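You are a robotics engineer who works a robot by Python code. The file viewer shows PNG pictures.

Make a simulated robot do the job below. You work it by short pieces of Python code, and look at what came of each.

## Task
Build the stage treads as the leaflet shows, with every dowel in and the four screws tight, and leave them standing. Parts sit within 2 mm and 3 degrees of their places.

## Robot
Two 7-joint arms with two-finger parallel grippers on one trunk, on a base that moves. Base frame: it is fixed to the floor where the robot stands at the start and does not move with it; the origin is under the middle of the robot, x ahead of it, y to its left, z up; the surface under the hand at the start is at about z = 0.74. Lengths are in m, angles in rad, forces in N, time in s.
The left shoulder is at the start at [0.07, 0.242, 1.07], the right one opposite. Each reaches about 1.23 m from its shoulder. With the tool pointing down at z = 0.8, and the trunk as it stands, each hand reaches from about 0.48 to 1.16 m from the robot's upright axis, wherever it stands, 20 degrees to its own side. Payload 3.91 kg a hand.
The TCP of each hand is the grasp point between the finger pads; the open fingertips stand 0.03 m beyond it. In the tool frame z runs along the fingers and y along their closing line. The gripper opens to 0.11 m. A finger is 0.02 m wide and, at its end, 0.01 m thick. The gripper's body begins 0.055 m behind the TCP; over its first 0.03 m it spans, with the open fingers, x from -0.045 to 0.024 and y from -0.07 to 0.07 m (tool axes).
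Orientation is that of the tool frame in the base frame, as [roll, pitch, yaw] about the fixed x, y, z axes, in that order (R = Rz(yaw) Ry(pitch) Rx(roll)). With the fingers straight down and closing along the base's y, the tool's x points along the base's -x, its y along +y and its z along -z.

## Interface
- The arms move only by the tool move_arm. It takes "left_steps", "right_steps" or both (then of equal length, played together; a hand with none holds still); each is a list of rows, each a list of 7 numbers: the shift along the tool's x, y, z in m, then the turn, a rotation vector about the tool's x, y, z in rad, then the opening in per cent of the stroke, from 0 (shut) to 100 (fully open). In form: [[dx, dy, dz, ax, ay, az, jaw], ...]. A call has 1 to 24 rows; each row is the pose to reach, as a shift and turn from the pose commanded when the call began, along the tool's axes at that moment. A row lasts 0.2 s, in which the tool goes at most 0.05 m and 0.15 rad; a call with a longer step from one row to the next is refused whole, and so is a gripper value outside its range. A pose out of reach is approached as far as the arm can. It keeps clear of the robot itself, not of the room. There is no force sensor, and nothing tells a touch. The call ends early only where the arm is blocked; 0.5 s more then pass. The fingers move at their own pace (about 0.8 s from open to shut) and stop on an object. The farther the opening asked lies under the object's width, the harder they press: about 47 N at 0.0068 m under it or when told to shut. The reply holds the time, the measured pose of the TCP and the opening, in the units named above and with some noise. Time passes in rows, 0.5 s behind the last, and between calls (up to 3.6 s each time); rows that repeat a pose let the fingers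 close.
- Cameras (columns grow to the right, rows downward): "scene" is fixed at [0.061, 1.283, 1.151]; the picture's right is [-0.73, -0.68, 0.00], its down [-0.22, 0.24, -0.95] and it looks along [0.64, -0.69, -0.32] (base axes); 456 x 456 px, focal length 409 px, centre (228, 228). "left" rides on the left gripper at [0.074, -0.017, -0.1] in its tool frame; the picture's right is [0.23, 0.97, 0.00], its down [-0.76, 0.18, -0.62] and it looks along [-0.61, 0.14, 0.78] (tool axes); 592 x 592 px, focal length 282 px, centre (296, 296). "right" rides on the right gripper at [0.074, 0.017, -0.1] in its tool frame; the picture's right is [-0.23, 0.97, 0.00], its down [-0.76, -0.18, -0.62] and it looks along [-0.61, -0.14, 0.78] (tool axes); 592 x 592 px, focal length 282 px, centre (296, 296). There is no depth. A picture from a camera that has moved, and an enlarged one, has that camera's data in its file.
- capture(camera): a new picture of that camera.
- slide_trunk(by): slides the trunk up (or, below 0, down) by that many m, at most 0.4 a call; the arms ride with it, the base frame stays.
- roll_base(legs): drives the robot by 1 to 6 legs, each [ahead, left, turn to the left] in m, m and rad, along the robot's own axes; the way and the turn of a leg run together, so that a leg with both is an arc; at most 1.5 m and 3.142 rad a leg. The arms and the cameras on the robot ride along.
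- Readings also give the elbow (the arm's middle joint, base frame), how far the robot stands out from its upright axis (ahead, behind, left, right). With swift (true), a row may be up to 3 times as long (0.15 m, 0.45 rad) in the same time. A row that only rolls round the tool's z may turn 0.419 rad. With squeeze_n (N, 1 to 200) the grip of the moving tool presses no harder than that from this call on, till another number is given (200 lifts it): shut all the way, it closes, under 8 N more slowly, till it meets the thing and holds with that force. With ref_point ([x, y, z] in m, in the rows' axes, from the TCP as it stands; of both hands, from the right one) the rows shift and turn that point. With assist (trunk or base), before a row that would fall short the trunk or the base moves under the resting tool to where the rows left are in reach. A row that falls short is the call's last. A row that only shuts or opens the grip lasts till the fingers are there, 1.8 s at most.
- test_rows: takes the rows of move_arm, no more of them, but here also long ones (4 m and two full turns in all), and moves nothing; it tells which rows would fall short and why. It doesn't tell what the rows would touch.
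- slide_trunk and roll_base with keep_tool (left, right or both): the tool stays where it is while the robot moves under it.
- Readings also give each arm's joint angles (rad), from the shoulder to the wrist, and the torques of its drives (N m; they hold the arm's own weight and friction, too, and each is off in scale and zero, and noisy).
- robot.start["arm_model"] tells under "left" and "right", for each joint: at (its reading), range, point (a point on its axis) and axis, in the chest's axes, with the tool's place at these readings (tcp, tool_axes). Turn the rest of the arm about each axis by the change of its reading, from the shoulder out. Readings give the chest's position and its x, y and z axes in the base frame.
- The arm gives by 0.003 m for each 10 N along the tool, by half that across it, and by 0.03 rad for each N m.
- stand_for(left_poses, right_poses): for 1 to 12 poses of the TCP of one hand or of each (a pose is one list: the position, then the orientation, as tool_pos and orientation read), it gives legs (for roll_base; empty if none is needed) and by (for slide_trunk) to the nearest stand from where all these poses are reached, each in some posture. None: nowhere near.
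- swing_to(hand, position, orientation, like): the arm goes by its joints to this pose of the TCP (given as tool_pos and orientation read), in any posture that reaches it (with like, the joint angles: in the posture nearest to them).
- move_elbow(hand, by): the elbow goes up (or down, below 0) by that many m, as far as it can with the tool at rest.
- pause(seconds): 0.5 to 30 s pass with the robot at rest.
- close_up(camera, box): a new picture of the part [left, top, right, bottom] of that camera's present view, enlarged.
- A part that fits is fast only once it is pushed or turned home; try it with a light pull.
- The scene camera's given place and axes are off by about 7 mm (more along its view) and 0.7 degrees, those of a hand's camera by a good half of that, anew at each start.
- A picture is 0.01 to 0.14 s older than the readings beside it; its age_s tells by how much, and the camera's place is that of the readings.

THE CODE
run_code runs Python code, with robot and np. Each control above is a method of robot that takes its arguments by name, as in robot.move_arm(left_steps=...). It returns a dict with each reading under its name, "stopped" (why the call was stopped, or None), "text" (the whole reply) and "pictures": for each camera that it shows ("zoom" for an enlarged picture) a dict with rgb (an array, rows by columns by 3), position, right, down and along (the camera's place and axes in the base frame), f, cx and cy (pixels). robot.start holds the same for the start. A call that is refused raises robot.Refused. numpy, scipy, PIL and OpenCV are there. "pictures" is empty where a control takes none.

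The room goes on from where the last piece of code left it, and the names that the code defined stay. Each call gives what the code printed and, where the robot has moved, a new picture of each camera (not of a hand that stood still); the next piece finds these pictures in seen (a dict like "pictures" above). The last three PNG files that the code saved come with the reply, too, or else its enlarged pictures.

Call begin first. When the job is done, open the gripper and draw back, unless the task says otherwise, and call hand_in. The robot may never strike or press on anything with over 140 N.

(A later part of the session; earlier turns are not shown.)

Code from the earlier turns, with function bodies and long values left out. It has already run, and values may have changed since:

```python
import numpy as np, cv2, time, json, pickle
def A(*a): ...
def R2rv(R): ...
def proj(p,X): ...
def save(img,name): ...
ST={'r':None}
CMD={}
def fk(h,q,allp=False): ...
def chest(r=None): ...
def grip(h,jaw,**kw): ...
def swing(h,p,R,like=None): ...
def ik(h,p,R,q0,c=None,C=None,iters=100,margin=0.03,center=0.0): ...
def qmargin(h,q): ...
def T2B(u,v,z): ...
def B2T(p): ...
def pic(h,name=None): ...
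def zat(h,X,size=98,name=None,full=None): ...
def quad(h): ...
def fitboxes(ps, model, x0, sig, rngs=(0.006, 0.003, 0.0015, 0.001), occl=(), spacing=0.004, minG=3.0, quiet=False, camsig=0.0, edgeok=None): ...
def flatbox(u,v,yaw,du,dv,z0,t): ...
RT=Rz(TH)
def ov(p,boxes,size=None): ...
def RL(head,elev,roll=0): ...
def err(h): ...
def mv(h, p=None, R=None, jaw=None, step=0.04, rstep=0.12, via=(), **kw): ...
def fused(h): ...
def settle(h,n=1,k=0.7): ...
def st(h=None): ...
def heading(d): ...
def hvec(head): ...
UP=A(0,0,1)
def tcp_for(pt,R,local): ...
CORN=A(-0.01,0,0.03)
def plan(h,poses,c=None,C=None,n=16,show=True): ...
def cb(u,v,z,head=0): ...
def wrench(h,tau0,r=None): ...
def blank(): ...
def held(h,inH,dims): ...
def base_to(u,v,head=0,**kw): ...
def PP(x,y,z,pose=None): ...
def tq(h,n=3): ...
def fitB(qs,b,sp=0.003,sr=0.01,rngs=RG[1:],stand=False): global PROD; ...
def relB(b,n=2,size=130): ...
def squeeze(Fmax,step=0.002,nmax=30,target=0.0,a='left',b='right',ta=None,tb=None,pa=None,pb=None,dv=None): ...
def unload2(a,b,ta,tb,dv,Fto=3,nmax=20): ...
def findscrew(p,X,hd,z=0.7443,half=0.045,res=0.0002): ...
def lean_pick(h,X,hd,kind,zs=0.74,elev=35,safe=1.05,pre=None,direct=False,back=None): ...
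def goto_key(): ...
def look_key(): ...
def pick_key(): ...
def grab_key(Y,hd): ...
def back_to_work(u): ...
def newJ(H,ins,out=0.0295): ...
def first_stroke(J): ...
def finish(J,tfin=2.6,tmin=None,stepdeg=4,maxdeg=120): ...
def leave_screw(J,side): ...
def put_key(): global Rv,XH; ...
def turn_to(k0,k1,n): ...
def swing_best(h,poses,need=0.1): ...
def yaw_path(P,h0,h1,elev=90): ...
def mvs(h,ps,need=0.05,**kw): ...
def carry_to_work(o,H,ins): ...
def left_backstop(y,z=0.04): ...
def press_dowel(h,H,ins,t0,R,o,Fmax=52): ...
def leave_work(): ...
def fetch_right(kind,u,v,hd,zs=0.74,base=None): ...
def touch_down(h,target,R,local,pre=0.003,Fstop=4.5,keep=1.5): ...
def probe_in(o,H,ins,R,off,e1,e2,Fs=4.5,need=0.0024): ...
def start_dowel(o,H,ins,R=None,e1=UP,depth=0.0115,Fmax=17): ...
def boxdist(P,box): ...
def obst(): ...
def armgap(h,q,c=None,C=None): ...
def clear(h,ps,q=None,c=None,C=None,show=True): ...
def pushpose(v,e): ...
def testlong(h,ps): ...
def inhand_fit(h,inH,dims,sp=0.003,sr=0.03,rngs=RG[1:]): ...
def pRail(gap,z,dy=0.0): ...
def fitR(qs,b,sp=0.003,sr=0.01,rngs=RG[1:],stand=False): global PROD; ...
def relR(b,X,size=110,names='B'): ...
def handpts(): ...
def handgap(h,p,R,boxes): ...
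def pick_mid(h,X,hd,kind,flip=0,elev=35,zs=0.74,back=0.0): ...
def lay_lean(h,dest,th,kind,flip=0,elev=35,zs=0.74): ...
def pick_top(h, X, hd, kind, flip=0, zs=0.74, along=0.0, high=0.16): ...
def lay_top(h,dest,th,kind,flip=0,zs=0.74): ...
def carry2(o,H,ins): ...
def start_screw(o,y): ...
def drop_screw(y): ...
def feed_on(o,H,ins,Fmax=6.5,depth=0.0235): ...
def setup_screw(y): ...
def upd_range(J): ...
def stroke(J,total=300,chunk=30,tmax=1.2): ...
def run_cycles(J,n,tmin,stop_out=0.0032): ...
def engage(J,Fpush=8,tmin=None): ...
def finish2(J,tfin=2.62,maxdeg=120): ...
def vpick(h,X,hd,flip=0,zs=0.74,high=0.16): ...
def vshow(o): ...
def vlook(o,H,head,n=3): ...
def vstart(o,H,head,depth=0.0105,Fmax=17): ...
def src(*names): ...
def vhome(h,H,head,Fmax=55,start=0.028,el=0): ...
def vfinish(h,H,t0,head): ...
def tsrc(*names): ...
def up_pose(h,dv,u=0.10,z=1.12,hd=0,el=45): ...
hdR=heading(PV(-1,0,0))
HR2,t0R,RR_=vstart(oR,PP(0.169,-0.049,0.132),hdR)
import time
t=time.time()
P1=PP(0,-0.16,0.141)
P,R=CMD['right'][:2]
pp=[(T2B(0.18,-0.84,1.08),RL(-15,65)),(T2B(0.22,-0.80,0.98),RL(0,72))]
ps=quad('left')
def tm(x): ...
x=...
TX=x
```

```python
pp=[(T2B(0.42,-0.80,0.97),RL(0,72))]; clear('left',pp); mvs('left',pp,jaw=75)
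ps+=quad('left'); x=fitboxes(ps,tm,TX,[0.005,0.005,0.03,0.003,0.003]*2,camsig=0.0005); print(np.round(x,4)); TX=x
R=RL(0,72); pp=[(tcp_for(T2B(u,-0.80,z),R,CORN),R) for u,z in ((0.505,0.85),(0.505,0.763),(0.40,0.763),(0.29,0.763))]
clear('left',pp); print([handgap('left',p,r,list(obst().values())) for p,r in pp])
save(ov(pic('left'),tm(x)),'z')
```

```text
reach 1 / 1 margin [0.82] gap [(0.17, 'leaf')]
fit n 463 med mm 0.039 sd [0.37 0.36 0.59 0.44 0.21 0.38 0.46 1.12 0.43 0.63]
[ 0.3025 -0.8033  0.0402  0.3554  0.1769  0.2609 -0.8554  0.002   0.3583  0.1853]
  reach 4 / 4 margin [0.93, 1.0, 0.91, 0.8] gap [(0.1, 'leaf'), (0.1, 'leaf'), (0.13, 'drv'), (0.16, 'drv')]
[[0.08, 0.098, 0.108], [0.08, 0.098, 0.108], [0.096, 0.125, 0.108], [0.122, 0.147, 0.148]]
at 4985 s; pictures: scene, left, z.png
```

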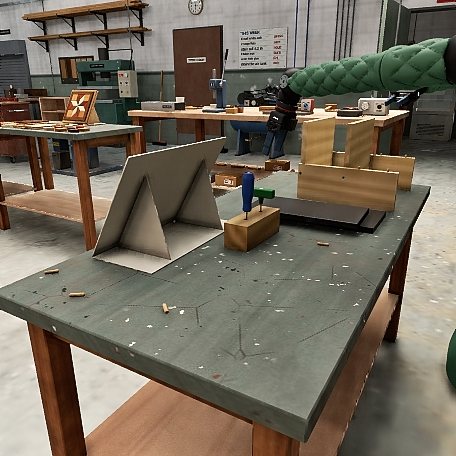

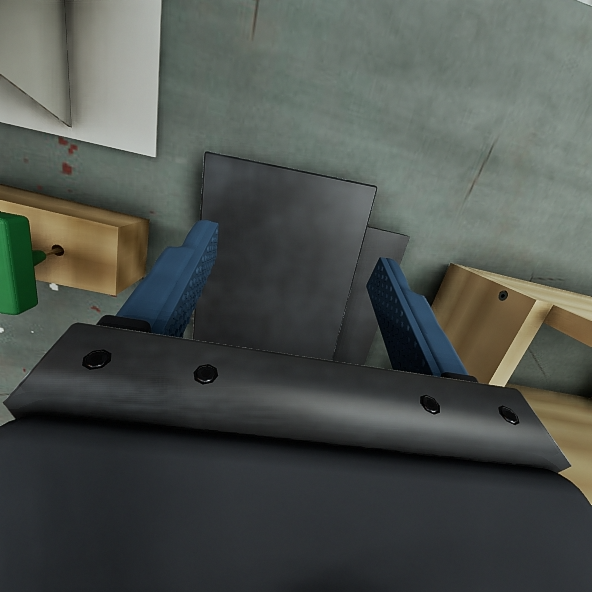

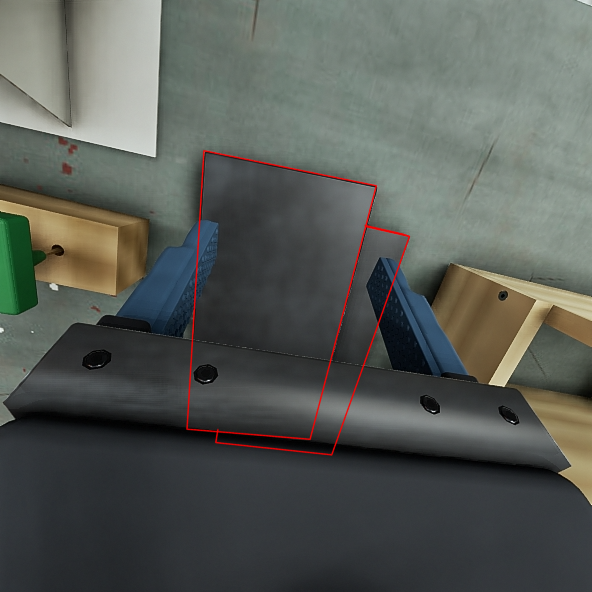

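```python
R=RL(0,72); hk=lambda u,z=0.7635,v=-0.805:(tcp_for(T2B(u,v,z),R,CORN),R)
mvs('left',[hk(0.505,0.85),hk(0.505,0.79)]); settle('left'); mv('left',*hk(0.503),step=0.01); settle('left'); t0=tq('left',2)
mv('left',*hk(0.475),step=0.005); print(np.round(wrench('left',t0),1)); mv('left',*hk(0.385),step=0.008); print(np.round(wrench('left',t0),1))
ps=quad('left'); x0=TX.copy(); x0[0]=0.202; x0[2]=0; x0[3:5]=0.356,0.177; x0[8:]=0.357,0.19
save(ov(pic('left'),tm(x0)),'z')
```

```text
[-1.1  0.9 -3.9]
[-5.2  1.3 -4.2]
at 4994 s; pictures: scene, left, z.png
```

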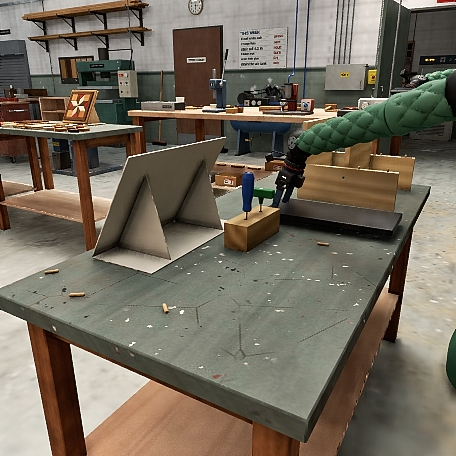

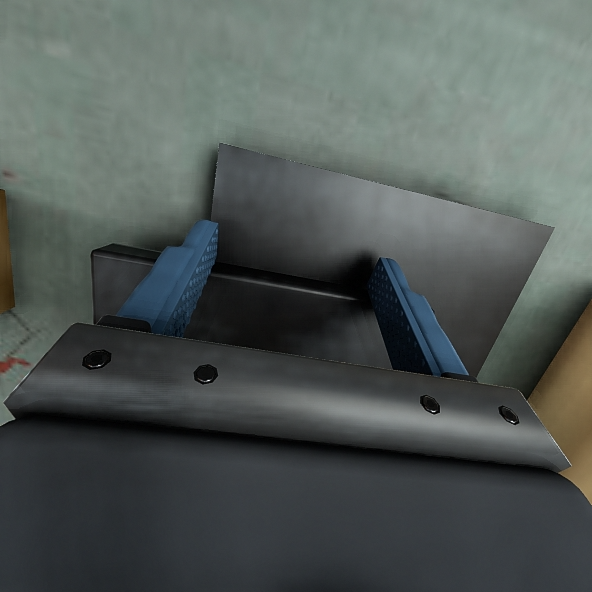

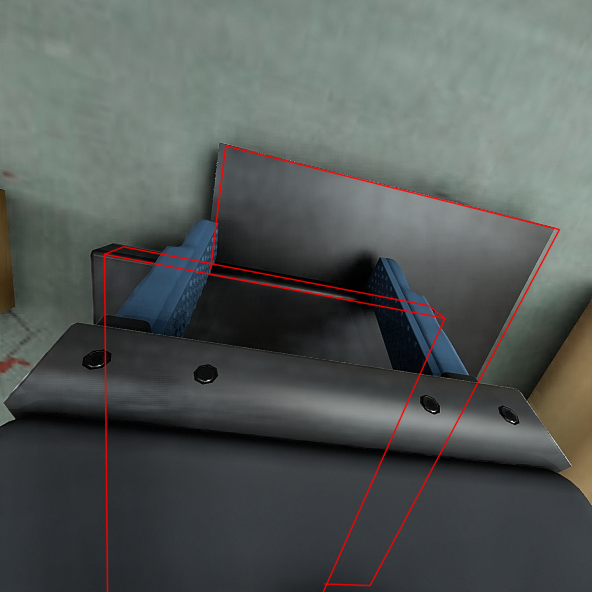

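```python
mv('left',*hk(0.298),step=0.008); mv('left',*hk(0.305,0.765),step=0.005); mv('left',*hk(0.315,0.83),step=0.02)
pp=[(T2B(0.16,-0.80,0.96),RL(0,80)),(T2B(0.06,-0.80,0.96),RL(0,90))]; clear('left',pp); mvs('left',pp[:1]); ps=quad('left'); mvs('left',pp[1:]); ps+=quad('left')
x0=TX.copy(); x0[:5]=0.115,-0.797,0,0.356,0.177; x0[5:]=0.261,-0.8525,0.002,0.358,0.191
x=fitboxes(ps,tm,x0,[0.005,0.005,0.03,0.001,0.001]*2,camsig=0.0005); print(np.round(x,4)); TX=x
save(ov(pic('left'),tm(x)),'z')
```

```text
reach 2 / 2 margin [0.44, 0.31] gap [(0.24, 'A'), (0.27, 'A')]
fit n 405 med mm 0.043 sd [0.37 0.36 0.58 0.47 0.22 0.64 0.4  1.12 1.   0.4 ]
[ 0.1154 -0.8004  0.013   0.3557  0.1781  0.2598 -0.8532  0.0013  0.358   0.1906]
at 5002 s; pictures: scene, left, z.png
```

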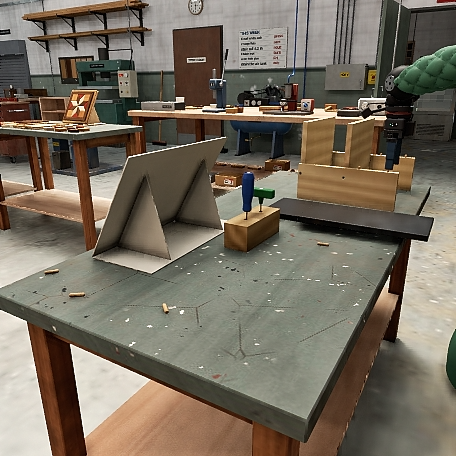

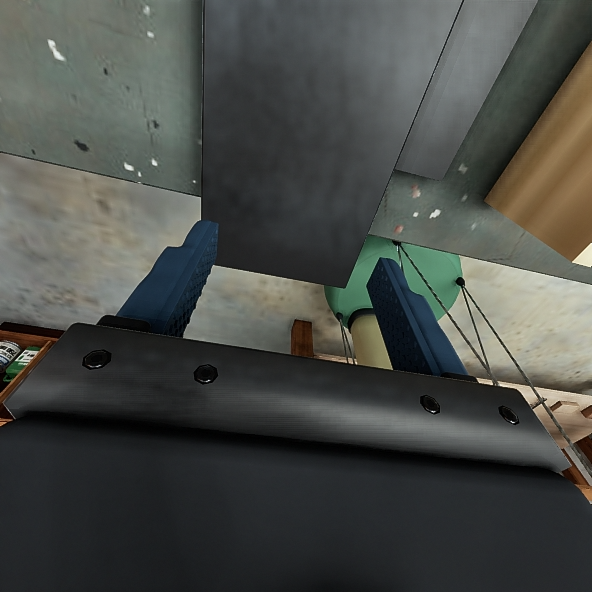

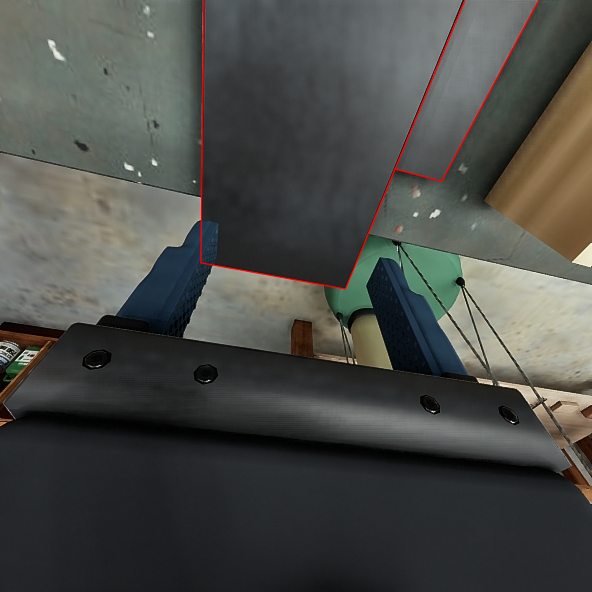

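```python
G0=T2B(-0.036,-0.80,0.767); t=time.time()
for (bu,bv,bh) in [(-0.8,-0.45,0),(-0.75,-0.55,0),(-0.72,-0.6,-10),(-0.65,-0.75,0)]:
  for cz in (1.3,1.12):
    for h,roll in (('left',-90),('left',90),('right',90),('right',-90)):
        R=RL(0,0,roll); k=cb(bu,bv,cz,bh); o=plan(h,[(G0-hvec(0)*0.07-UP*0.08,R),(G0-hvec(0)*0.08,R),(G0,R),(G0+UP*0.15,R)],n=8,show=False,**k)
        for oo in o[:2]:
            if oo[0]>0.25: print(h,roll,(bu,bv,bh),cz,'m %.2f'%oo[0],np.round(oo[2][1],2),'elb',np.round(B2T(k['c']+k['C']@fk(h,oo[2][1],True)[2][3]),2))
print(time.time()-t); st(); blank()
```

```text
right 90 (-0.8, -0.45, 0) 1.3 m 0.55 [ 0.38  0.9  -1.05  1.71 -1.11 -0.83  0.5 ] elb [-0.57 -1.1   0.97]
right 90 (-0.8, -0.45, 0) 1.3 m 0.48 [-0.07  0.27 -0.06  1.71 -0.81 -0.11 -0.5 ] elb [-0.73 -0.84  0.78]
right -90 (-0.8, -0.45, 0) 1.3 m 0.37 [-0.07  0.12  0.08  1.71  0.78 -0.1   0.92] elb [-0.73 -0.76  0.76]
right -90 (-0.8, -0.45, 0) 1.3 m 0.36 [-0.05  0.44 -0.23  1.71  1.95  0.27  0.04] elb [-0.71 -0.92  0.81]
right 90 (-0.8, -0.45, 0) 1.12 m 0.34 [-0.02  0.24  0.04  2.01  0.08 -0.43 -1.41] elb [-0.7  -0.83  0.59]
right 90 (-0.8, -0.45, 0) 1.12 m 0.34 [ 0.1   0.77 -0.42  2.01 -0.63 -0.61 -0.24] elb [-0.65 -1.06  0.73]
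right -90 (-0.8, -0.45, 0) 1.12 m 0.34 [-0.01  0.18  0.08  2.01  0.19 -0.44  1.57] elb [-0.69 -0.79  0.59]
left -90 (-0.75, -0.55, 0) 1.3 m 0.37 [ 0.38 -0.03 -1.14  1.37 -1.23 -1.11  0.01] elb [-0.46 -0.36  0.81]
left 90 (-0.75, -0.55, 0) 1.3 m 0.30 [ 0.27 -0.09 -0.99  1.37  1.77  0.98 -0.03] elb [-0.51 -0.39  0.79]
right 90 (-0.75, -0.55, 0) 1.3 m 0.44 [ 0.28  0.79 -1.01  1.82 -1.1  -0.92  0.32] elb [-0.54 -1.16  0.92]
right 90 (-0.75, -0.55, 0) 1.3 m 0.35 [-0.16  0.08 -0.06  1.82 -0.65 -0.11 -0.86] elb [-0.73 -0.83  0.76]
left -90 (-0.75, -0.55, 0) 1.12 m 0.32 [ 0.43 -0.04 -1.06  1.67 -1.05 -1.18 -0.35] elb [-0.43 -0.36  0.64]
left -90 (-0.72, -0.6, -10) 1.3 m 0.53 [ 0.22  0.14 -0.94  1.59 -1.28 -1.11 -0.05] elb [-0.46 -0.36  0.78]
left 90 (-0.72, -0.6, -10) 1.3 m 0.43 [ 0.12  0.05 -0.79  1.59  1.75  0.97 -0.09] elb [-0.51 -0.39  0.77]
right 90 (-0.72, -0.6, -10) 1.3 m 0.47 [ 0.33  0.59 -1.09  1.79 -1.12 -0.84  0.17] elb [-0.57 -1.15  0.86]
right 90 (-0.72, -0.6, -10) 1.3 m 0.31 [-0.14 -0.02 -0.24  1.79 -0.61 -0.1  -1.01] elb [-0.73 -0.83  0.76]
left -90 (-0.72, -0.6, -10) 1.12 m 0.44 [ 0.25  0.1  -0.85  1.89 -1.1  -1.15 -0.44] elb [-0.44 -0.38  0.61]
left 90 (-0.72, -0.6, -10) 1.12 m 0.36 [ 0.17  0.02 -0.76  1.89  1.99  1.05 -0.5 ] elb [-0.49 -0.41  0.59]
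right 90 (-0.72, -0.6, -10) 1.12 m 0.25 [-0.02  0.15 -0.39  2.09 -0.44 -0.53 -1.05] elb [-0.67 -0.92  0.58]
right 90 (-0.72, -0.6, -10) 1.12 m 0.25 [ 0.45  0.66 -1.04  2.09 -0.75 -0.96 -0.17] elb [-0.53 -1.19  0.73]
right -90 (-0.72, -0.6, -10) 1.12 m 0.25 [-0.05  0.06 -0.32  2.09 -0.32 -0.49  1.9 ] elb [-0.68 -0.88  0.58]
left -90 (-0.65, -0.75, 0) 1.3 m 0.44 [ 0.12  0.31 -1.01  1.81 -1.28 -1.03 -0.04] elb [-0.49 -0.38  0.78]
left 90 (-0.65, -0.75, 0) 1.3 m 0.44 [-0.09  0.13 -0.73  1.81  1.7   0.74 -0.12] elb [-0.6  -0.46  0.76]
right 90 (-0.65, -0.75, 0) 1.3 m 0.35 [ 0.1   0.47 -0.98  1.89 -1.23 -1.01  0.02] elb [-0.5  -1.21  0.81]
right -90 (-0.65, -0.75, 0) 1.3 m 0.35 [-0.25  0.08 -0.45  1.89  1.68  0.46 -0.16] elb [-0.68 -1.02  0.77]
22.12209916114807
left T [ 0.0597 -0.8013  0.9604] z [ 0. -0. -1.] x [1. 0. 0.] w 0.0824 q [ 0.99  1.54 -1.31  2.22 -1.78  1.33  0.68] elb [-0.35 -0.53  1.28]
right T [ 0.1903 -1.5396  1.0796] z [ 0.32  0.88 -0.34] x [0.12 0.32 0.94] w 0.0439 q [ 1.01  1.34 -1.29  2.2  -0.86  0.39 -1.05] elb [-0.22 -2.06  1.22]
t 5002.5 base [-0.449 -1.312  1.304] chest z 1.3007
at 5002 s; pictures: none, as the robot has not moved
```

```python
pp=[up_pose('right',-0.25,u=0.22,z=1.17,hd=45,el=45)]; clear('right',pp); mvs('right',pp)
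pp=[(T2B(0.16,-0.90,1.08),RL(-10,60))]; clear('left',pp); mvs('left',pp,jaw=45)
base_to(-0.48,-0.66,0); base_to(-0.68,-0.64,-5); st()
R=RL(0,0,-90); pp=[(T2B(-0.14,-0.78,0.95),R),(G0-hvec(0)*0.09-UP*0.08,R),(G0-hvec(0)*0.08,R),(G0,R),(G0+UP*0.15,R)]
o=plan('left',pp,n=12)
blank()
```

```text
reach 1 / 1 margin [0.24] gap [(0.37, 'A')]
  reach 1 / 1 margin [0.2] gap [(0.27, 'A')]
base [-0.478 -0.662 -0.243]
base [-0.674 -0.643 -4.769]
left T [-0.0348 -0.2995  1.0819] z [ 0.48 -0.14 -0.87] x [ 0.83 -0.24  0.5 ] w 0.0495 q [ 1.11  1.45 -1.21  2.33 -2.03  1.13  0.76] elb [-0.45  0.11  1.27]
right T [-0.0461 -0.9643  1.1699] z [ 0.55  0.44 -0.71] x [0.55 0.44 0.71] w 0.0439 q [ 1.43  1.3  -1.41  2.29 -1.8   0.85  0.31] elb [-0.5  -1.42  1.29]
t 5015.1 base [-0.674 -0.643 -4.769] chest z 1.3042
  m 0.40 [ 0.03  0.14 -0.96  2.12 -1.23 -1.15 -0.49] -> [ 0.2   0.13 -0.93  1.91 -1.14 -1.12 -0.39] low 9.00
  m 0.03 [-0.43 -0.37 -0.55  2.12 -1.42 -0.43 -0.74] -> [ 0.14  0.09 -0.87  1.91 -1.17 -1.05 -0.42] low 9.00
  m -1.00 [-0.08  0.05 -0.85  2.12  1.86  1.    2.59] ->  low 9.00
at 5015 s; pictures: scene, right, left
```

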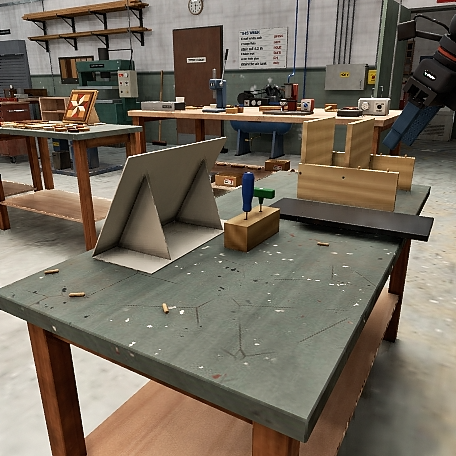

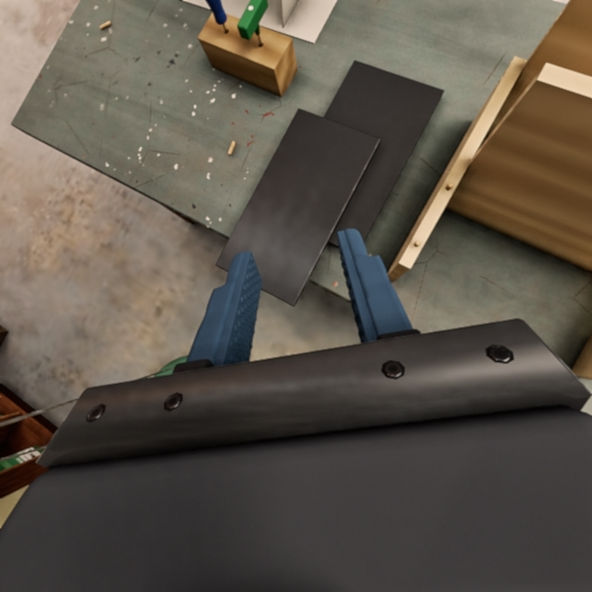

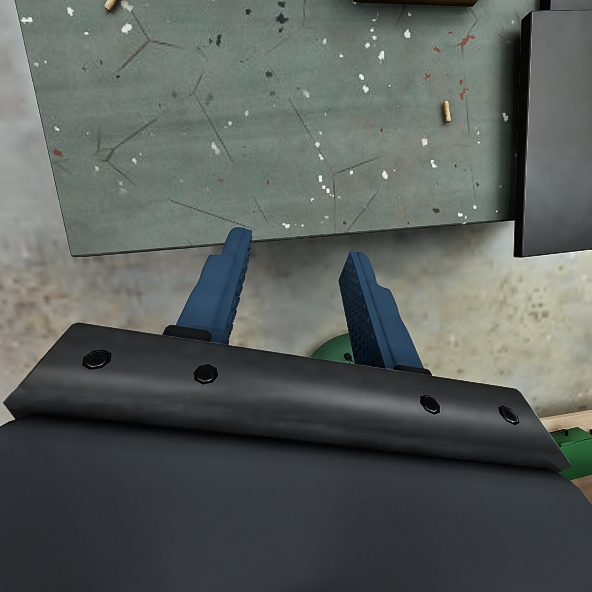

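```python
R=RL(0,0,-90); Pw=T2B(0.0,-0.55,1.03)
q,e=ik('left',Pw,R,A(0.4,0.6,-1.1,2.1,-1.0,-1.1,-0.2),center=0.1); print(np.round(q,2),e)
try: swing('left',Pw,R,like=q)
except robot.Refused as ex: print(ex)
st(); clear('left',pp)
blank()
```

```text
[ 0.32  0.65 -0.82  2.27 -0.71 -1.19 -0.36] 6.293157876439497e-10
left T [ 0.0006 -0.5503  1.0305] z [ 1. -0.  0.] x [0. 1. 0.] w 0.0495 q [ 1.02  0.85 -1.62  2.29 -0.59 -1.56  0.1 ] elb [-0.23 -0.05  1.1 ]
right T [-0.0449 -0.9662  1.1673] z [ 0.55  0.44 -0.71] x [0.55 0.44 0.71] w 0.0439 q [ 1.43  1.3  -1.41  2.3  -1.81  0.85  0.31] elb [-0.49 -1.42  1.29]
t 5020.4 base [-0.674 -0.643 -4.769] chest z 1.3051
  reach 5 / 5 margin [0.39, 0.62, 0.62, 0.6, 0.57] gap [(0.42, 'L'), (0.39, 'L'), (0.38, 'L'), (0.31, 'L'), (0.31, 'L')]
at 5020 s; pictures: scene, left
```

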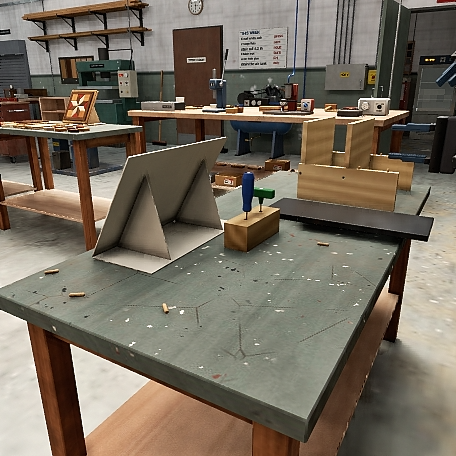

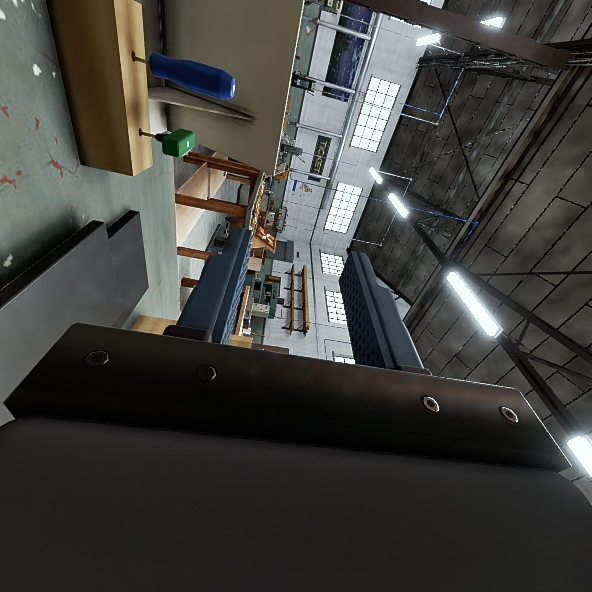

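```python
R=RL(0,0,-90); pp=[(T2B(-0.12,-0.72,0.95),R),(T2B(-0.125,-0.82,0.85),R),(T2B(-0.115,-0.83,0.67),R)]; clear('left',pp); mvs('left',pp,jaw=35)
TL=flatbox(TX[0],TX[1],TX[2],0.358,0.1795,0.758,0.018)
f=pic('left'); z=zat('left',T2B(-0.05,-0.80,0.758),300,full=f)
save(np.hstack([ov(f,[TL]),np.clip((z['rgb']/255.)**0.5*255,0,255).astype(np.uint8)]),'z')
```

```text
reach 3 / 3 margin [0.33, 0.59, 0.56] gap [(0.43, 'L'), (0.38, 'L'), (0.37, 'L')]
at 5024 s; pictures: scene, left, z.png
```

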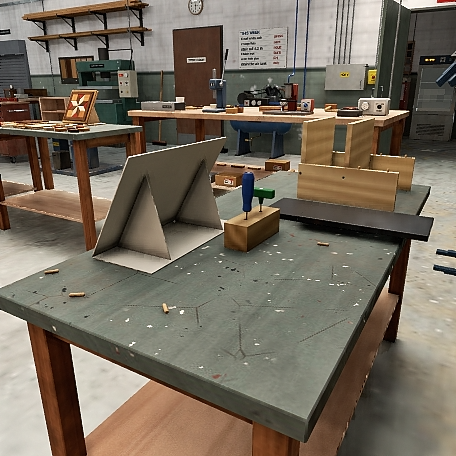

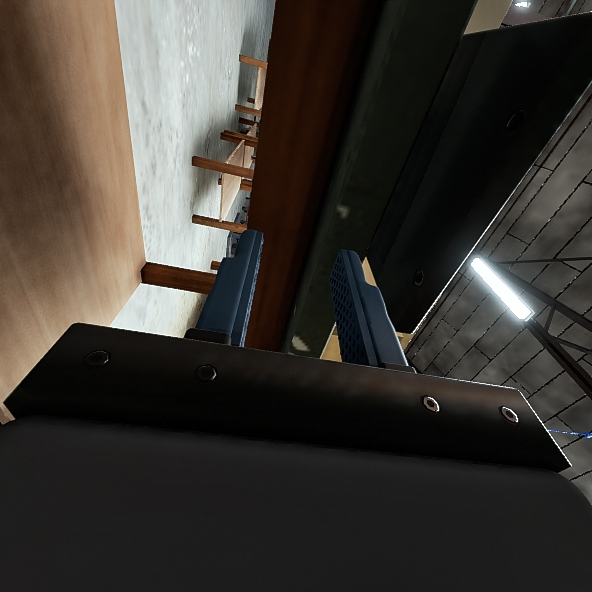

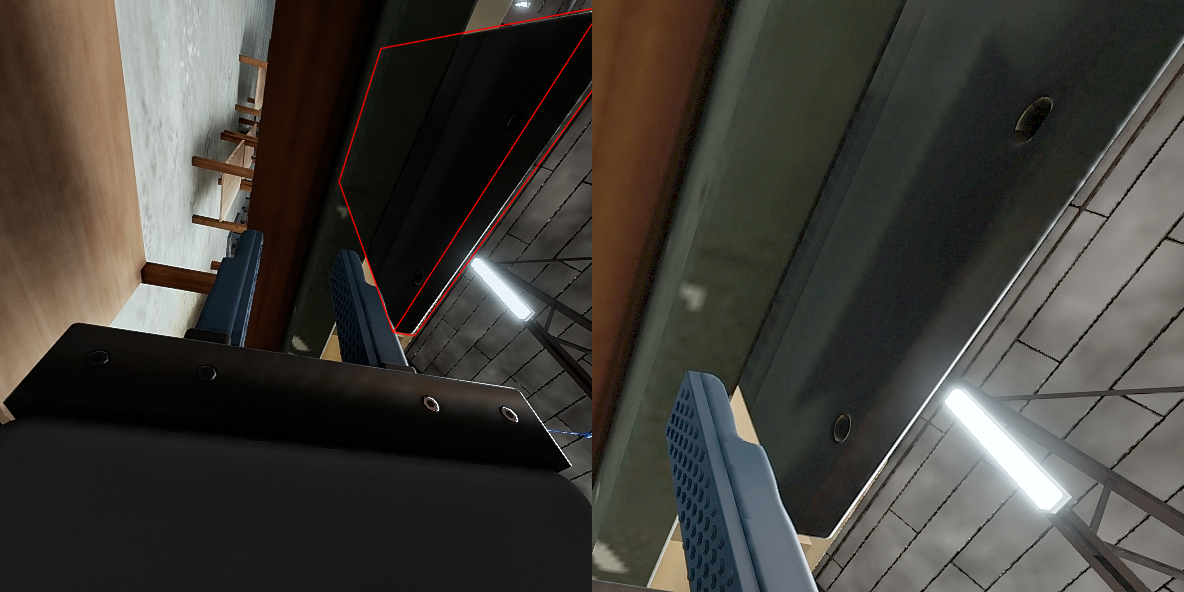

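```python
s='''
def rect(ps,O,ex,ey,xr,yr,res=0.00015,gam=0.5,gain=1.0,grid=0.01):
    xs=np.arange(xr[0],xr[1],res); ys=np.arange(yr[0],yr[1],res); Q=O+xs[None,:,None]*ex+ys[:,None,None]*ey
    out=np.zeros(Q.shape,np.float32); best=np.full(Q.shape[:2],-1.0)
    for p in ps:
        uv=proj(p,Q.reshape(-1,3)).reshape(Q.shape[:2]+(2,)).astype(np.float32); n=p['rgb'].shape[0]
        m=np.minimum(uv.min(2),n-1-uv.max(2)); im=cv2.remap(p['rgb'],uv[...,0]-0.5,uv[...,1]-0.5,cv2.INTER_LINEAR); k=(m>0)&(m>best); out[k]=im[k]; best[k]=m[k]
    out=np.clip((out/255)**gam*255*gain,0,255).astype(np.uint8)
    if grid:
        for x in np.arange(np.ceil(xr[0]/grid)*grid,xr[1],grid):
            i=int(round((x-xr[0])/res)); cv2.line(out,(i,0),(i,8),(255,255,0),1); cv2.putText(out,'%d'%round(x*1000),(i-10,20),0,0.35,(255,255,0),1)
        for y in np.arange(np.ceil(yr[0]/grid)*grid,yr[1],grid):
            i=int(round((y-yr[0])/res)); cv2.line(out,(0,i),(8,i),(255,255,0),1); cv2.putText(out,'%d'%round(y*1000),(10,i+4),0,0.35,(255,255,0),1)
    return out
'''
open('/workdir/lib19.py','w').write(s); exec(compile(s,'/workdir/lib19.py','exec'))
def under(box,end=-1):
    c,Rb,d=box; O=c+Rb@A(end*d[0]/2,0,-d[2]/2); f=pic('left')
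    return [zat('left',O+Rb@A(-end*0.012,y,0),150,full=f) for y in (-0.07,-0.02,0.03,0.075)],O,Rb
mv('left',T2B(-0.115,-0.86,0.65),RL(0,0,-90))
zs,O,Rb=under(TL); a=rect(zs,O,Rb[:,1],Rb[:,0],(-0.1,0.1),(-0.012,0.035),gain=1.8)
mv('left',T2B(-0.115,-0.82,0.65),RL(0,0,-90))
zs2,O,Rb=under(TL); b=rect(zs2,O,Rb[:,1],Rb[:,0],(-0.1,0.1),(-0.012,0.035),gain=1.8)
save(np.vstack([a,b]),'z')
```

```text
at 5025 s; pictures: scene, left, z.png
```

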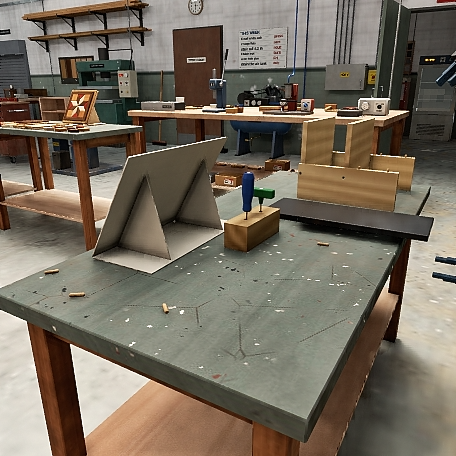

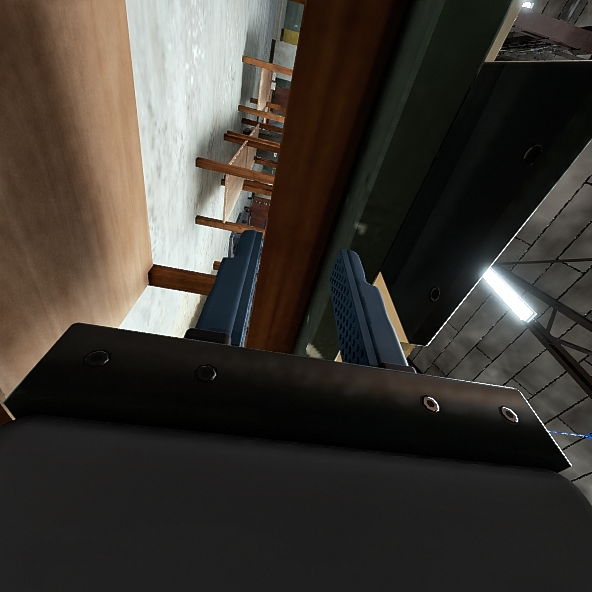

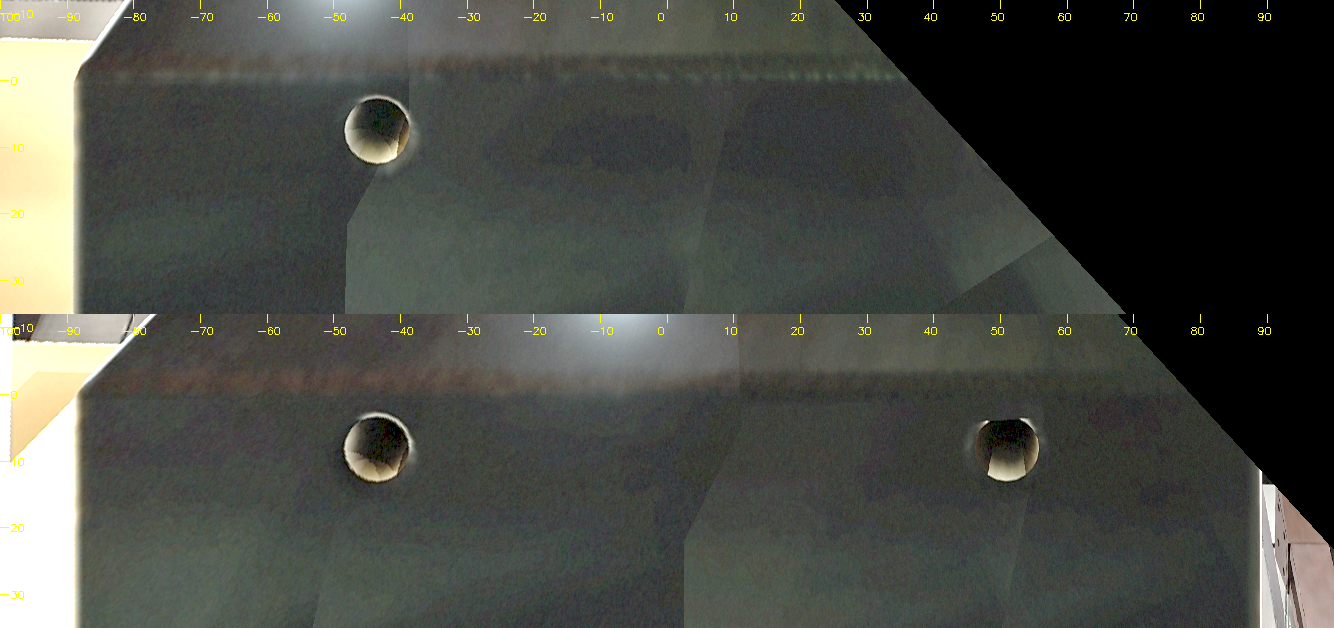

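```python
def qshow(h,qs,c=None,C=None):
    if c is None: c,C=chest()
    for q in qs: print('   ',np.round(q,2),'m %.2f'%qmargin(h,q).min(),'elb',np.round(B2T(c+C@fk(h,q,True)[2][3]),2))
R=RL(0.7,0,-90); CH=T2B(0.04,-0.70,0.95)
for hl in (-45,-55):
    Rl=RL(hl,0,-90); Rr=RL(hl+90,0,90); Pl=CH-hvec(hl)*0.151; Pr=CH-hvec(hl+90)*0.06
    qshow('left',clear('left',[(G0-hvec(0)*0.08,R),(G0,R),(G0+UP*0.15,R),(Pl,Rl)]))
    for oo in plan('right',[(Pr-hvec(hl+90)*0.10,Rr),(Pr,Rr),(T2B(-0.04,-0.92,0.97),RL(9,0,90))],n=12,show=False)[:3]:
        print('right',round(oo[0],2)); qshow('right',oo[2])
blank()
```

```text
reach 4 / 4 margin [0.52, 0.65, 0.59, 0.29] gap [(0.38, 'L'), (0.31, 'L'), (0.31, 'L'), (0.46, 'drv')]
    [ 0.4   0.29 -1.42  1.76 -1.14 -1.49  0.04] m 0.52 elb [-0.37 -0.31  0.82]
    [ 0.42  0.27 -1.3   1.66 -1.11 -1.35  0.05] m 0.65 elb [-0.36 -0.32  0.83]
    [ 0.39  0.25 -1.14  1.92 -1.03 -1.34 -0.26] m 0.59 elb [-0.36 -0.33  0.82]
    [ 0.35  0.94 -1.01  2.22 -0.88 -0.39  0.08] m 0.29 elb [-0.42 -0.01  0.99]
right 0.28
    [ 0.06  0.3  -0.36  2.04 -2.02  0.55  0.85] m 0.47 elb [-0.58 -1.05  0.79]
    [-0.16 -0.09  0.09  2.23 -2.52  0.62  0.96] m 0.28 elb [-0.67 -0.85  0.77]
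right 0.28
    [ 0.71  0.84 -1.29  2.04 -0.95 -0.3   0.3 ] m 0.47 elb [-0.4  -1.3   1.02]
    [ 0.58  1.05 -1.22  2.23 -0.8  -0.9   0.17] m 0.28 elb [-0.5  -1.36  1.06]
right 0.28
    [ 0.22  0.57 -0.64  2.04  0.9  -0.27 -1.86] m 0.47 elb [-0.52 -1.18  0.85]
    [-0.16  0.2  -0.08  2.23  0.29 -0.48 -1.65] m 0.28 elb [-0.69 -1.    0.77]
  reach 4 / 4 margin [0.52, 0.65, 0.59, 0.36] gap [(0.38, 'L'), (0.31, 'L'), (0.31, 'L'), (0.42, 'drv')]
    [ 0.4   0.29 -1.42  1.76 -1.14 -1.49  0.04] m 0.52 elb [-0.37 -0.31  0.82]
    [ 0.42  0.27 -1.3   1.66 -1.11 -1.35  0.05] m 0.65 elb [-0.36 -0.32  0.83]
    [ 0.39  0.25 -1.14  1.92 -1.03 -1.34 -0.26] m 0.59 elb [-0.36 -0.33  0.82]
    [ 0.27  0.93 -0.83  2.15 -0.98 -0.07  0.21] m 0.36 elb [-0.44 -0.01  0.98]
right 0.27
    [-0.05  0.06 -0.23  2.09 -2.28  0.63  0.86] m 0.42 elb [-0.62 -0.92  0.76]
    [-0.16 -0.11  0.1   2.23 -2.5   0.63  0.92] m 0.28 elb [-0.67 -0.84  0.77]
right 0.27
    [ 0.08  0.39 -0.5   2.09  0.5  -0.37 -1.66] m 0.42 elb [-0.57 -1.09  0.8 ]
    [-0.15  0.25 -0.11  2.23  0.2  -0.46 -1.53] m 0.28 elb [-0.68 -1.02  0.78]
right 0.27
    [ 0.45  0.73 -1.02  2.09 -0.58 -0.4  -0.25] m 0.42 elb [-0.46 -1.25  0.93]
    [ 0.19  0.9  -0.74  2.23 -0.71 -0.71 -0.12] m 0.28 elb [-0.57 -1.31  0.96]
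at 5025 s; pictures: none, as the robot has not moved
```

```python
c,Rb,d=TL; hT=heading(Rb[:,0]); R=RL(hT,0,-90); G0=c+Rb@A(-0.179+0.027,0,0); print(hT,np.round(B2T(G0),4))
mvs('left',[(G0-hvec(hT)*0.085-UP*0.06,R),(G0-hvec(hT)*0.08,R)],jaw=35); settle('left')
f=pic('left'); a=ov(f,[TL])
t0=tq('left',2); mv('left',G0-hvec(hT)*0.04,R,step=0.01); print(np.round(wrench('left',t0),1)); mv('left',G0,R,step=0.01); settle('left'); print(np.round(wrench('left',t0),1),err('left'))
save(np.hstack([a,ov(pic('left'),[TL])]),'z')
```

```text
0.747200189262905 [-0.0366 -0.8024  0.767 ]
[ 1.4  0.8 -0.3]
[4.2 0.3 0.7] (array([-0.0004,  0.0008, -0.0002]), array([-0.0008, -0.001 , -0.0031]))
at 5030 s; pictures: scene, left, z.png
```

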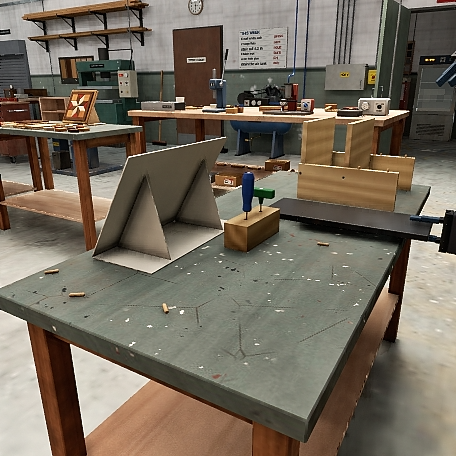

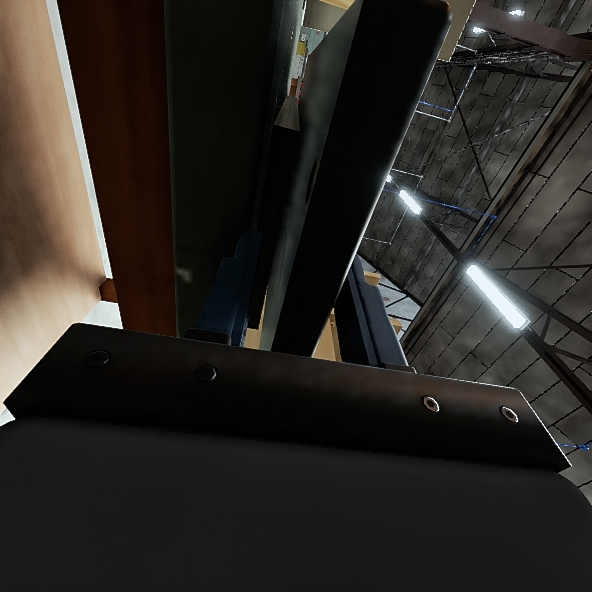

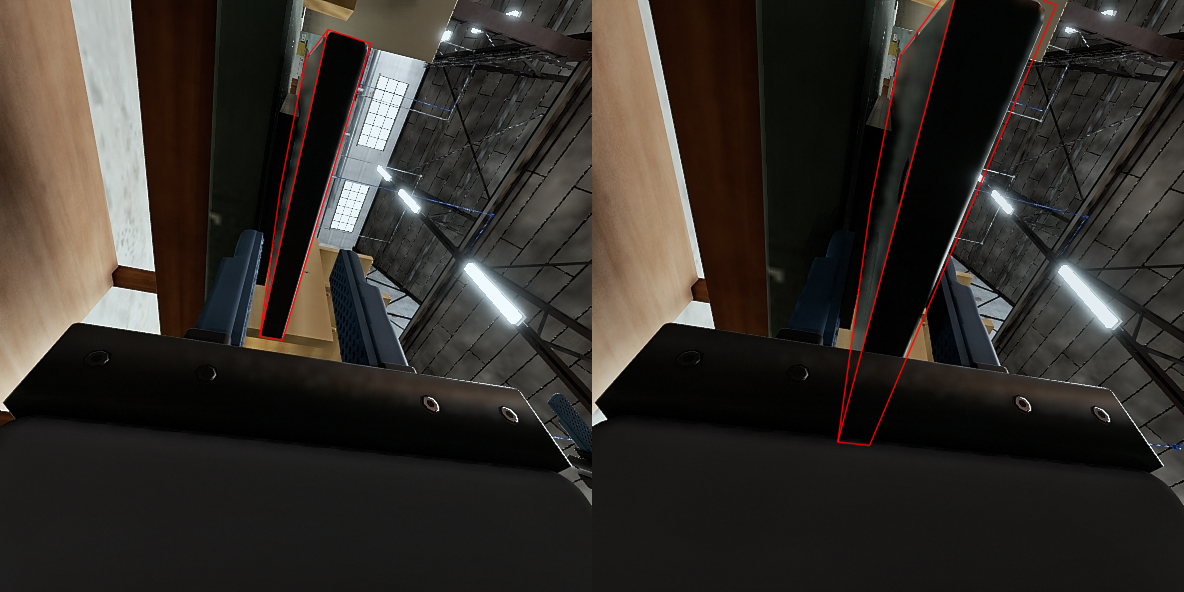

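```python
grip('left',0,squeeze_n=12,hold=3); w=grip('left',0,squeeze_n=200,hold=2); print(w,np.round(wrench('left',t0),1))
P,Rm=fused('left'); inL=(Rm.T@(c-P),Rm.T@Rb); DL=A(0.358,0.1795,0.018)
R2=RL(hT,-2,-90); mv('left',G0+UP*0.004,R2,step=0.002,rstep=0.02); print(np.round(wrench('left',t0),1))
mv('left',G0+UP*0.035,R2,step=0.008); print(np.round(wrench('left',t0),1),err('left'),ST['r']['left_gripper_width'])
B=held('left',inL,DL); print(np.round(B2T(B[0]),4),np.round(np.rad2deg(R2rv(RT.T@B[1])),2))
save(np.hstack([ov(pic('right'),[B]),ov(pic('left'),[B])]),'z')
```

```text
0.0177 [ 3.3 -1.6 -2. ]
[ 4.8  0.4 11.8]
[ 3.8  1.3 12.8] (array([ 0.0001, -0.0008, -0.0002]), array([ 0.0013, -0.0058, -0.0001])) 0.0177
[ 0.1159 -0.8021  0.8072] [ 0.04 -2.16  0.3 ]
at 5037 s; pictures: scene, left, z.png
```

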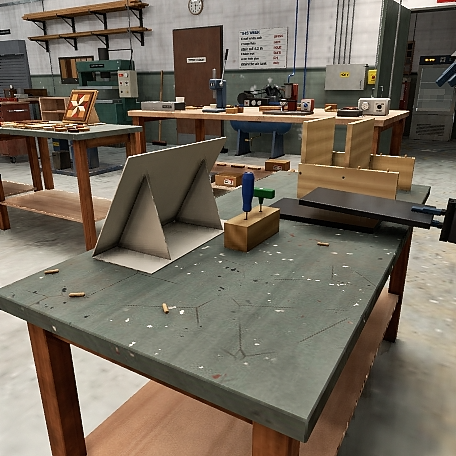

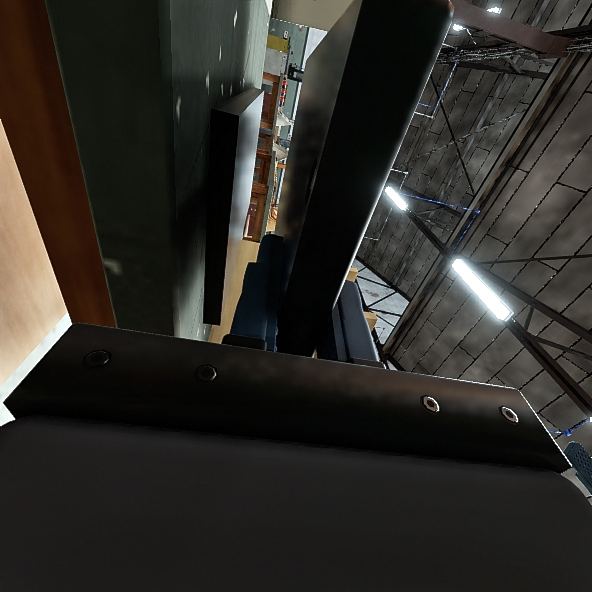

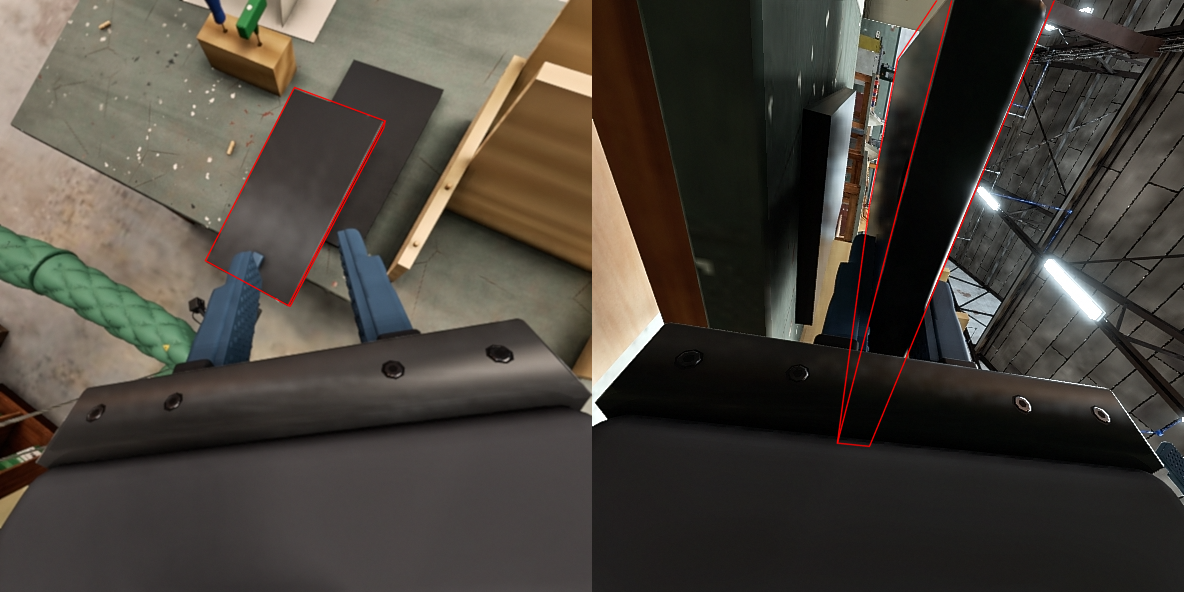

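```python
Rr=RL(25,0,90); Pw=T2B(-0.03,-0.98,1.10)
q,e=ik('right',Pw,Rr,A(0.7,1.0,-1.3,2.2,-0.8,-0.7,0.1),center=0.1); print(np.round(q,2),e)
try: swing('right',Pw,Rr,like=q)
except robot.Refused as ex: print(ex)
st()
CH=T2B(0.05,-0.70,0.92); hl=-42; Rl=RL(hl,0,-90); Pl=CH-hvec(hl)*0.152
pp=[(T2B(-0.05,-0.79,0.92),RL(hT,-1,-90)),(Pl,Rl)]; qshow('left',clear('left',pp))
Rr=RL(hl+90,0,90); Pr=CH-hvec(hl+90)*0.06; qshow('right',clear('right',[(Pr-hvec(hl+90)*0.12+UP*0.1,Rr),(Pr-hvec(hl+90)*0.10,Rr),(Pr,Rr)]))
blank()
```

```text
[ 0.73  1.3  -1.12  2.29 -0.67 -0.47  0.29] 3.4008644137201917e-10
left T [-0.0365 -0.8028  0.8017] z [1.   0.01 0.04] x [-0.01  1.   -0.  ] w 0.0177 q [ 0.68  0.3  -1.6   1.72 -0.94 -1.61  0.14] elb [-0.25 -0.31  0.9 ]
right T [-0.0295 -0.9803  1.1009] z [ 0.9   0.43 -0.  ] x [ 0.43 -0.9  -0.  ] w 0.0439 q [ 0.77  1.32 -1.16  2.3  -0.69 -0.47  0.33] elb [-0.55 -1.41  1.2 ]
t 5040.9 base [-0.674 -0.643 -4.769] chest z 1.3042
  reach 2 / 2 margin [0.5, 0.33] gap [(0.33, 'L'), (0.47, 'drv')]
    [ 0.54  0.32 -1.33  1.96 -0.96 -1.51 -0.17] m 0.50 elb [-0.3  -0.3   0.86]
    [ 0.52  0.95 -1.26  2.18 -1.03 -0.56  0.28] m 0.33 elb [-0.37 -0.01  1.02]
  reach 3 / 3 margin [0.27, 0.43, 0.55] gap [(0.25, 'L'), (0.21, 'L'), (0.18, 'L')]
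    [ 0.6   1.09 -1.11  2.24 -1.03 -0.17  0.44] m 0.27 elb [-0.5  -1.37  1.08]
    [ 0.16  0.82 -0.69  2.08 -1.35  0.11  0.5 ] m 0.43 elb [-0.57 -1.28  0.92]
    [ 0.62  0.8  -1.18  1.97 -1.2  -0.16  0.5 ] m 0.55 elb [-0.42 -1.28  0.98]
at 5041 s; pictures: scene, right
```

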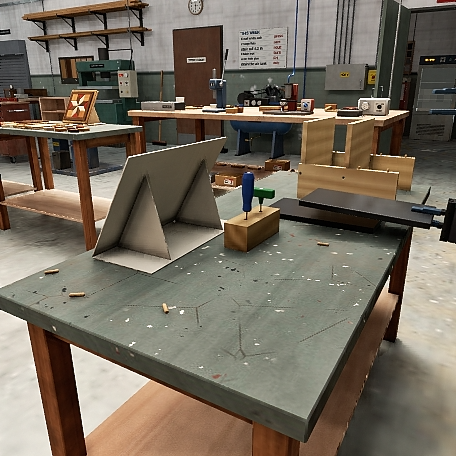

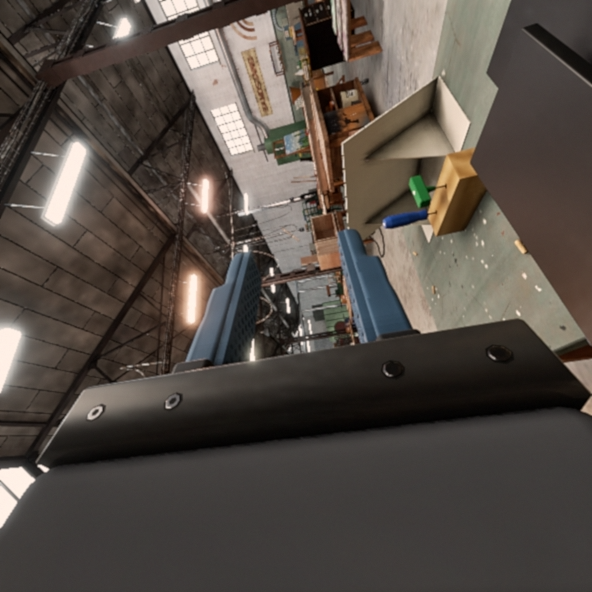

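```python
CH=T2B(0.05,-0.69,0.90); hl=-54; Rl=RL(hl,0,-90); Pl=CH-hvec(hl)*0.152
pp=[(T2B(-0.06,-0.79,0.90),RL(hT,-1,-90)),(Pl,Rl)]; qshow('left',clear('left',pp)); mvs('left',pp,step=0.015,rstep=0.05); settle('left')
Rr=RL(hl+90,0,90); Pr=CH-hvec(hl+90)*0.06; pp=[(Pr-hvec(hl+90)*0.12+UP*0.09,Rr)]; mvs('right',pp); st()
B=held('left',inL,DL); ps=quad('right'); save(ov(pic('right'),[B]),'z')
```

```text
reach 2 / 2 margin [0.5, 0.44] gap [(0.34, 'L'), (0.42, 'drv')]
    [ 0.52  0.33 -1.34  1.94 -0.99 -1.51 -0.14] m 0.50 elb [-0.31 -0.3   0.86]
    [ 0.44  0.99 -1.11  2.07 -1.65 -0.25  0.92] m 0.44 elb [-0.4   0.01  1.02]
left T [-0.0388 -0.5669  0.9005] z [ 0.59 -0.81  0.  ] x [0.81 0.59 0.  ] w 0.0177 q [ 0.95  1.03 -1.73  2.09 -1.47 -0.54  0.87] elb [-0.3   0.01  1.12]
right T [-0.0967 -0.7966  0.9903] z [0.81 0.59 0.  ] x [ 0.59 -0.81  0.  ] w 0.0439 q [ 0.62  1.03 -1.28  2.31 -0.87 -0.53  0.18] elb [-0.48 -1.35  1.06]
t 5053.7 base [-0.674 -0.643 -4.769] chest z 1.3058
at 5054 s; pictures: scene, right, left, z.png
```

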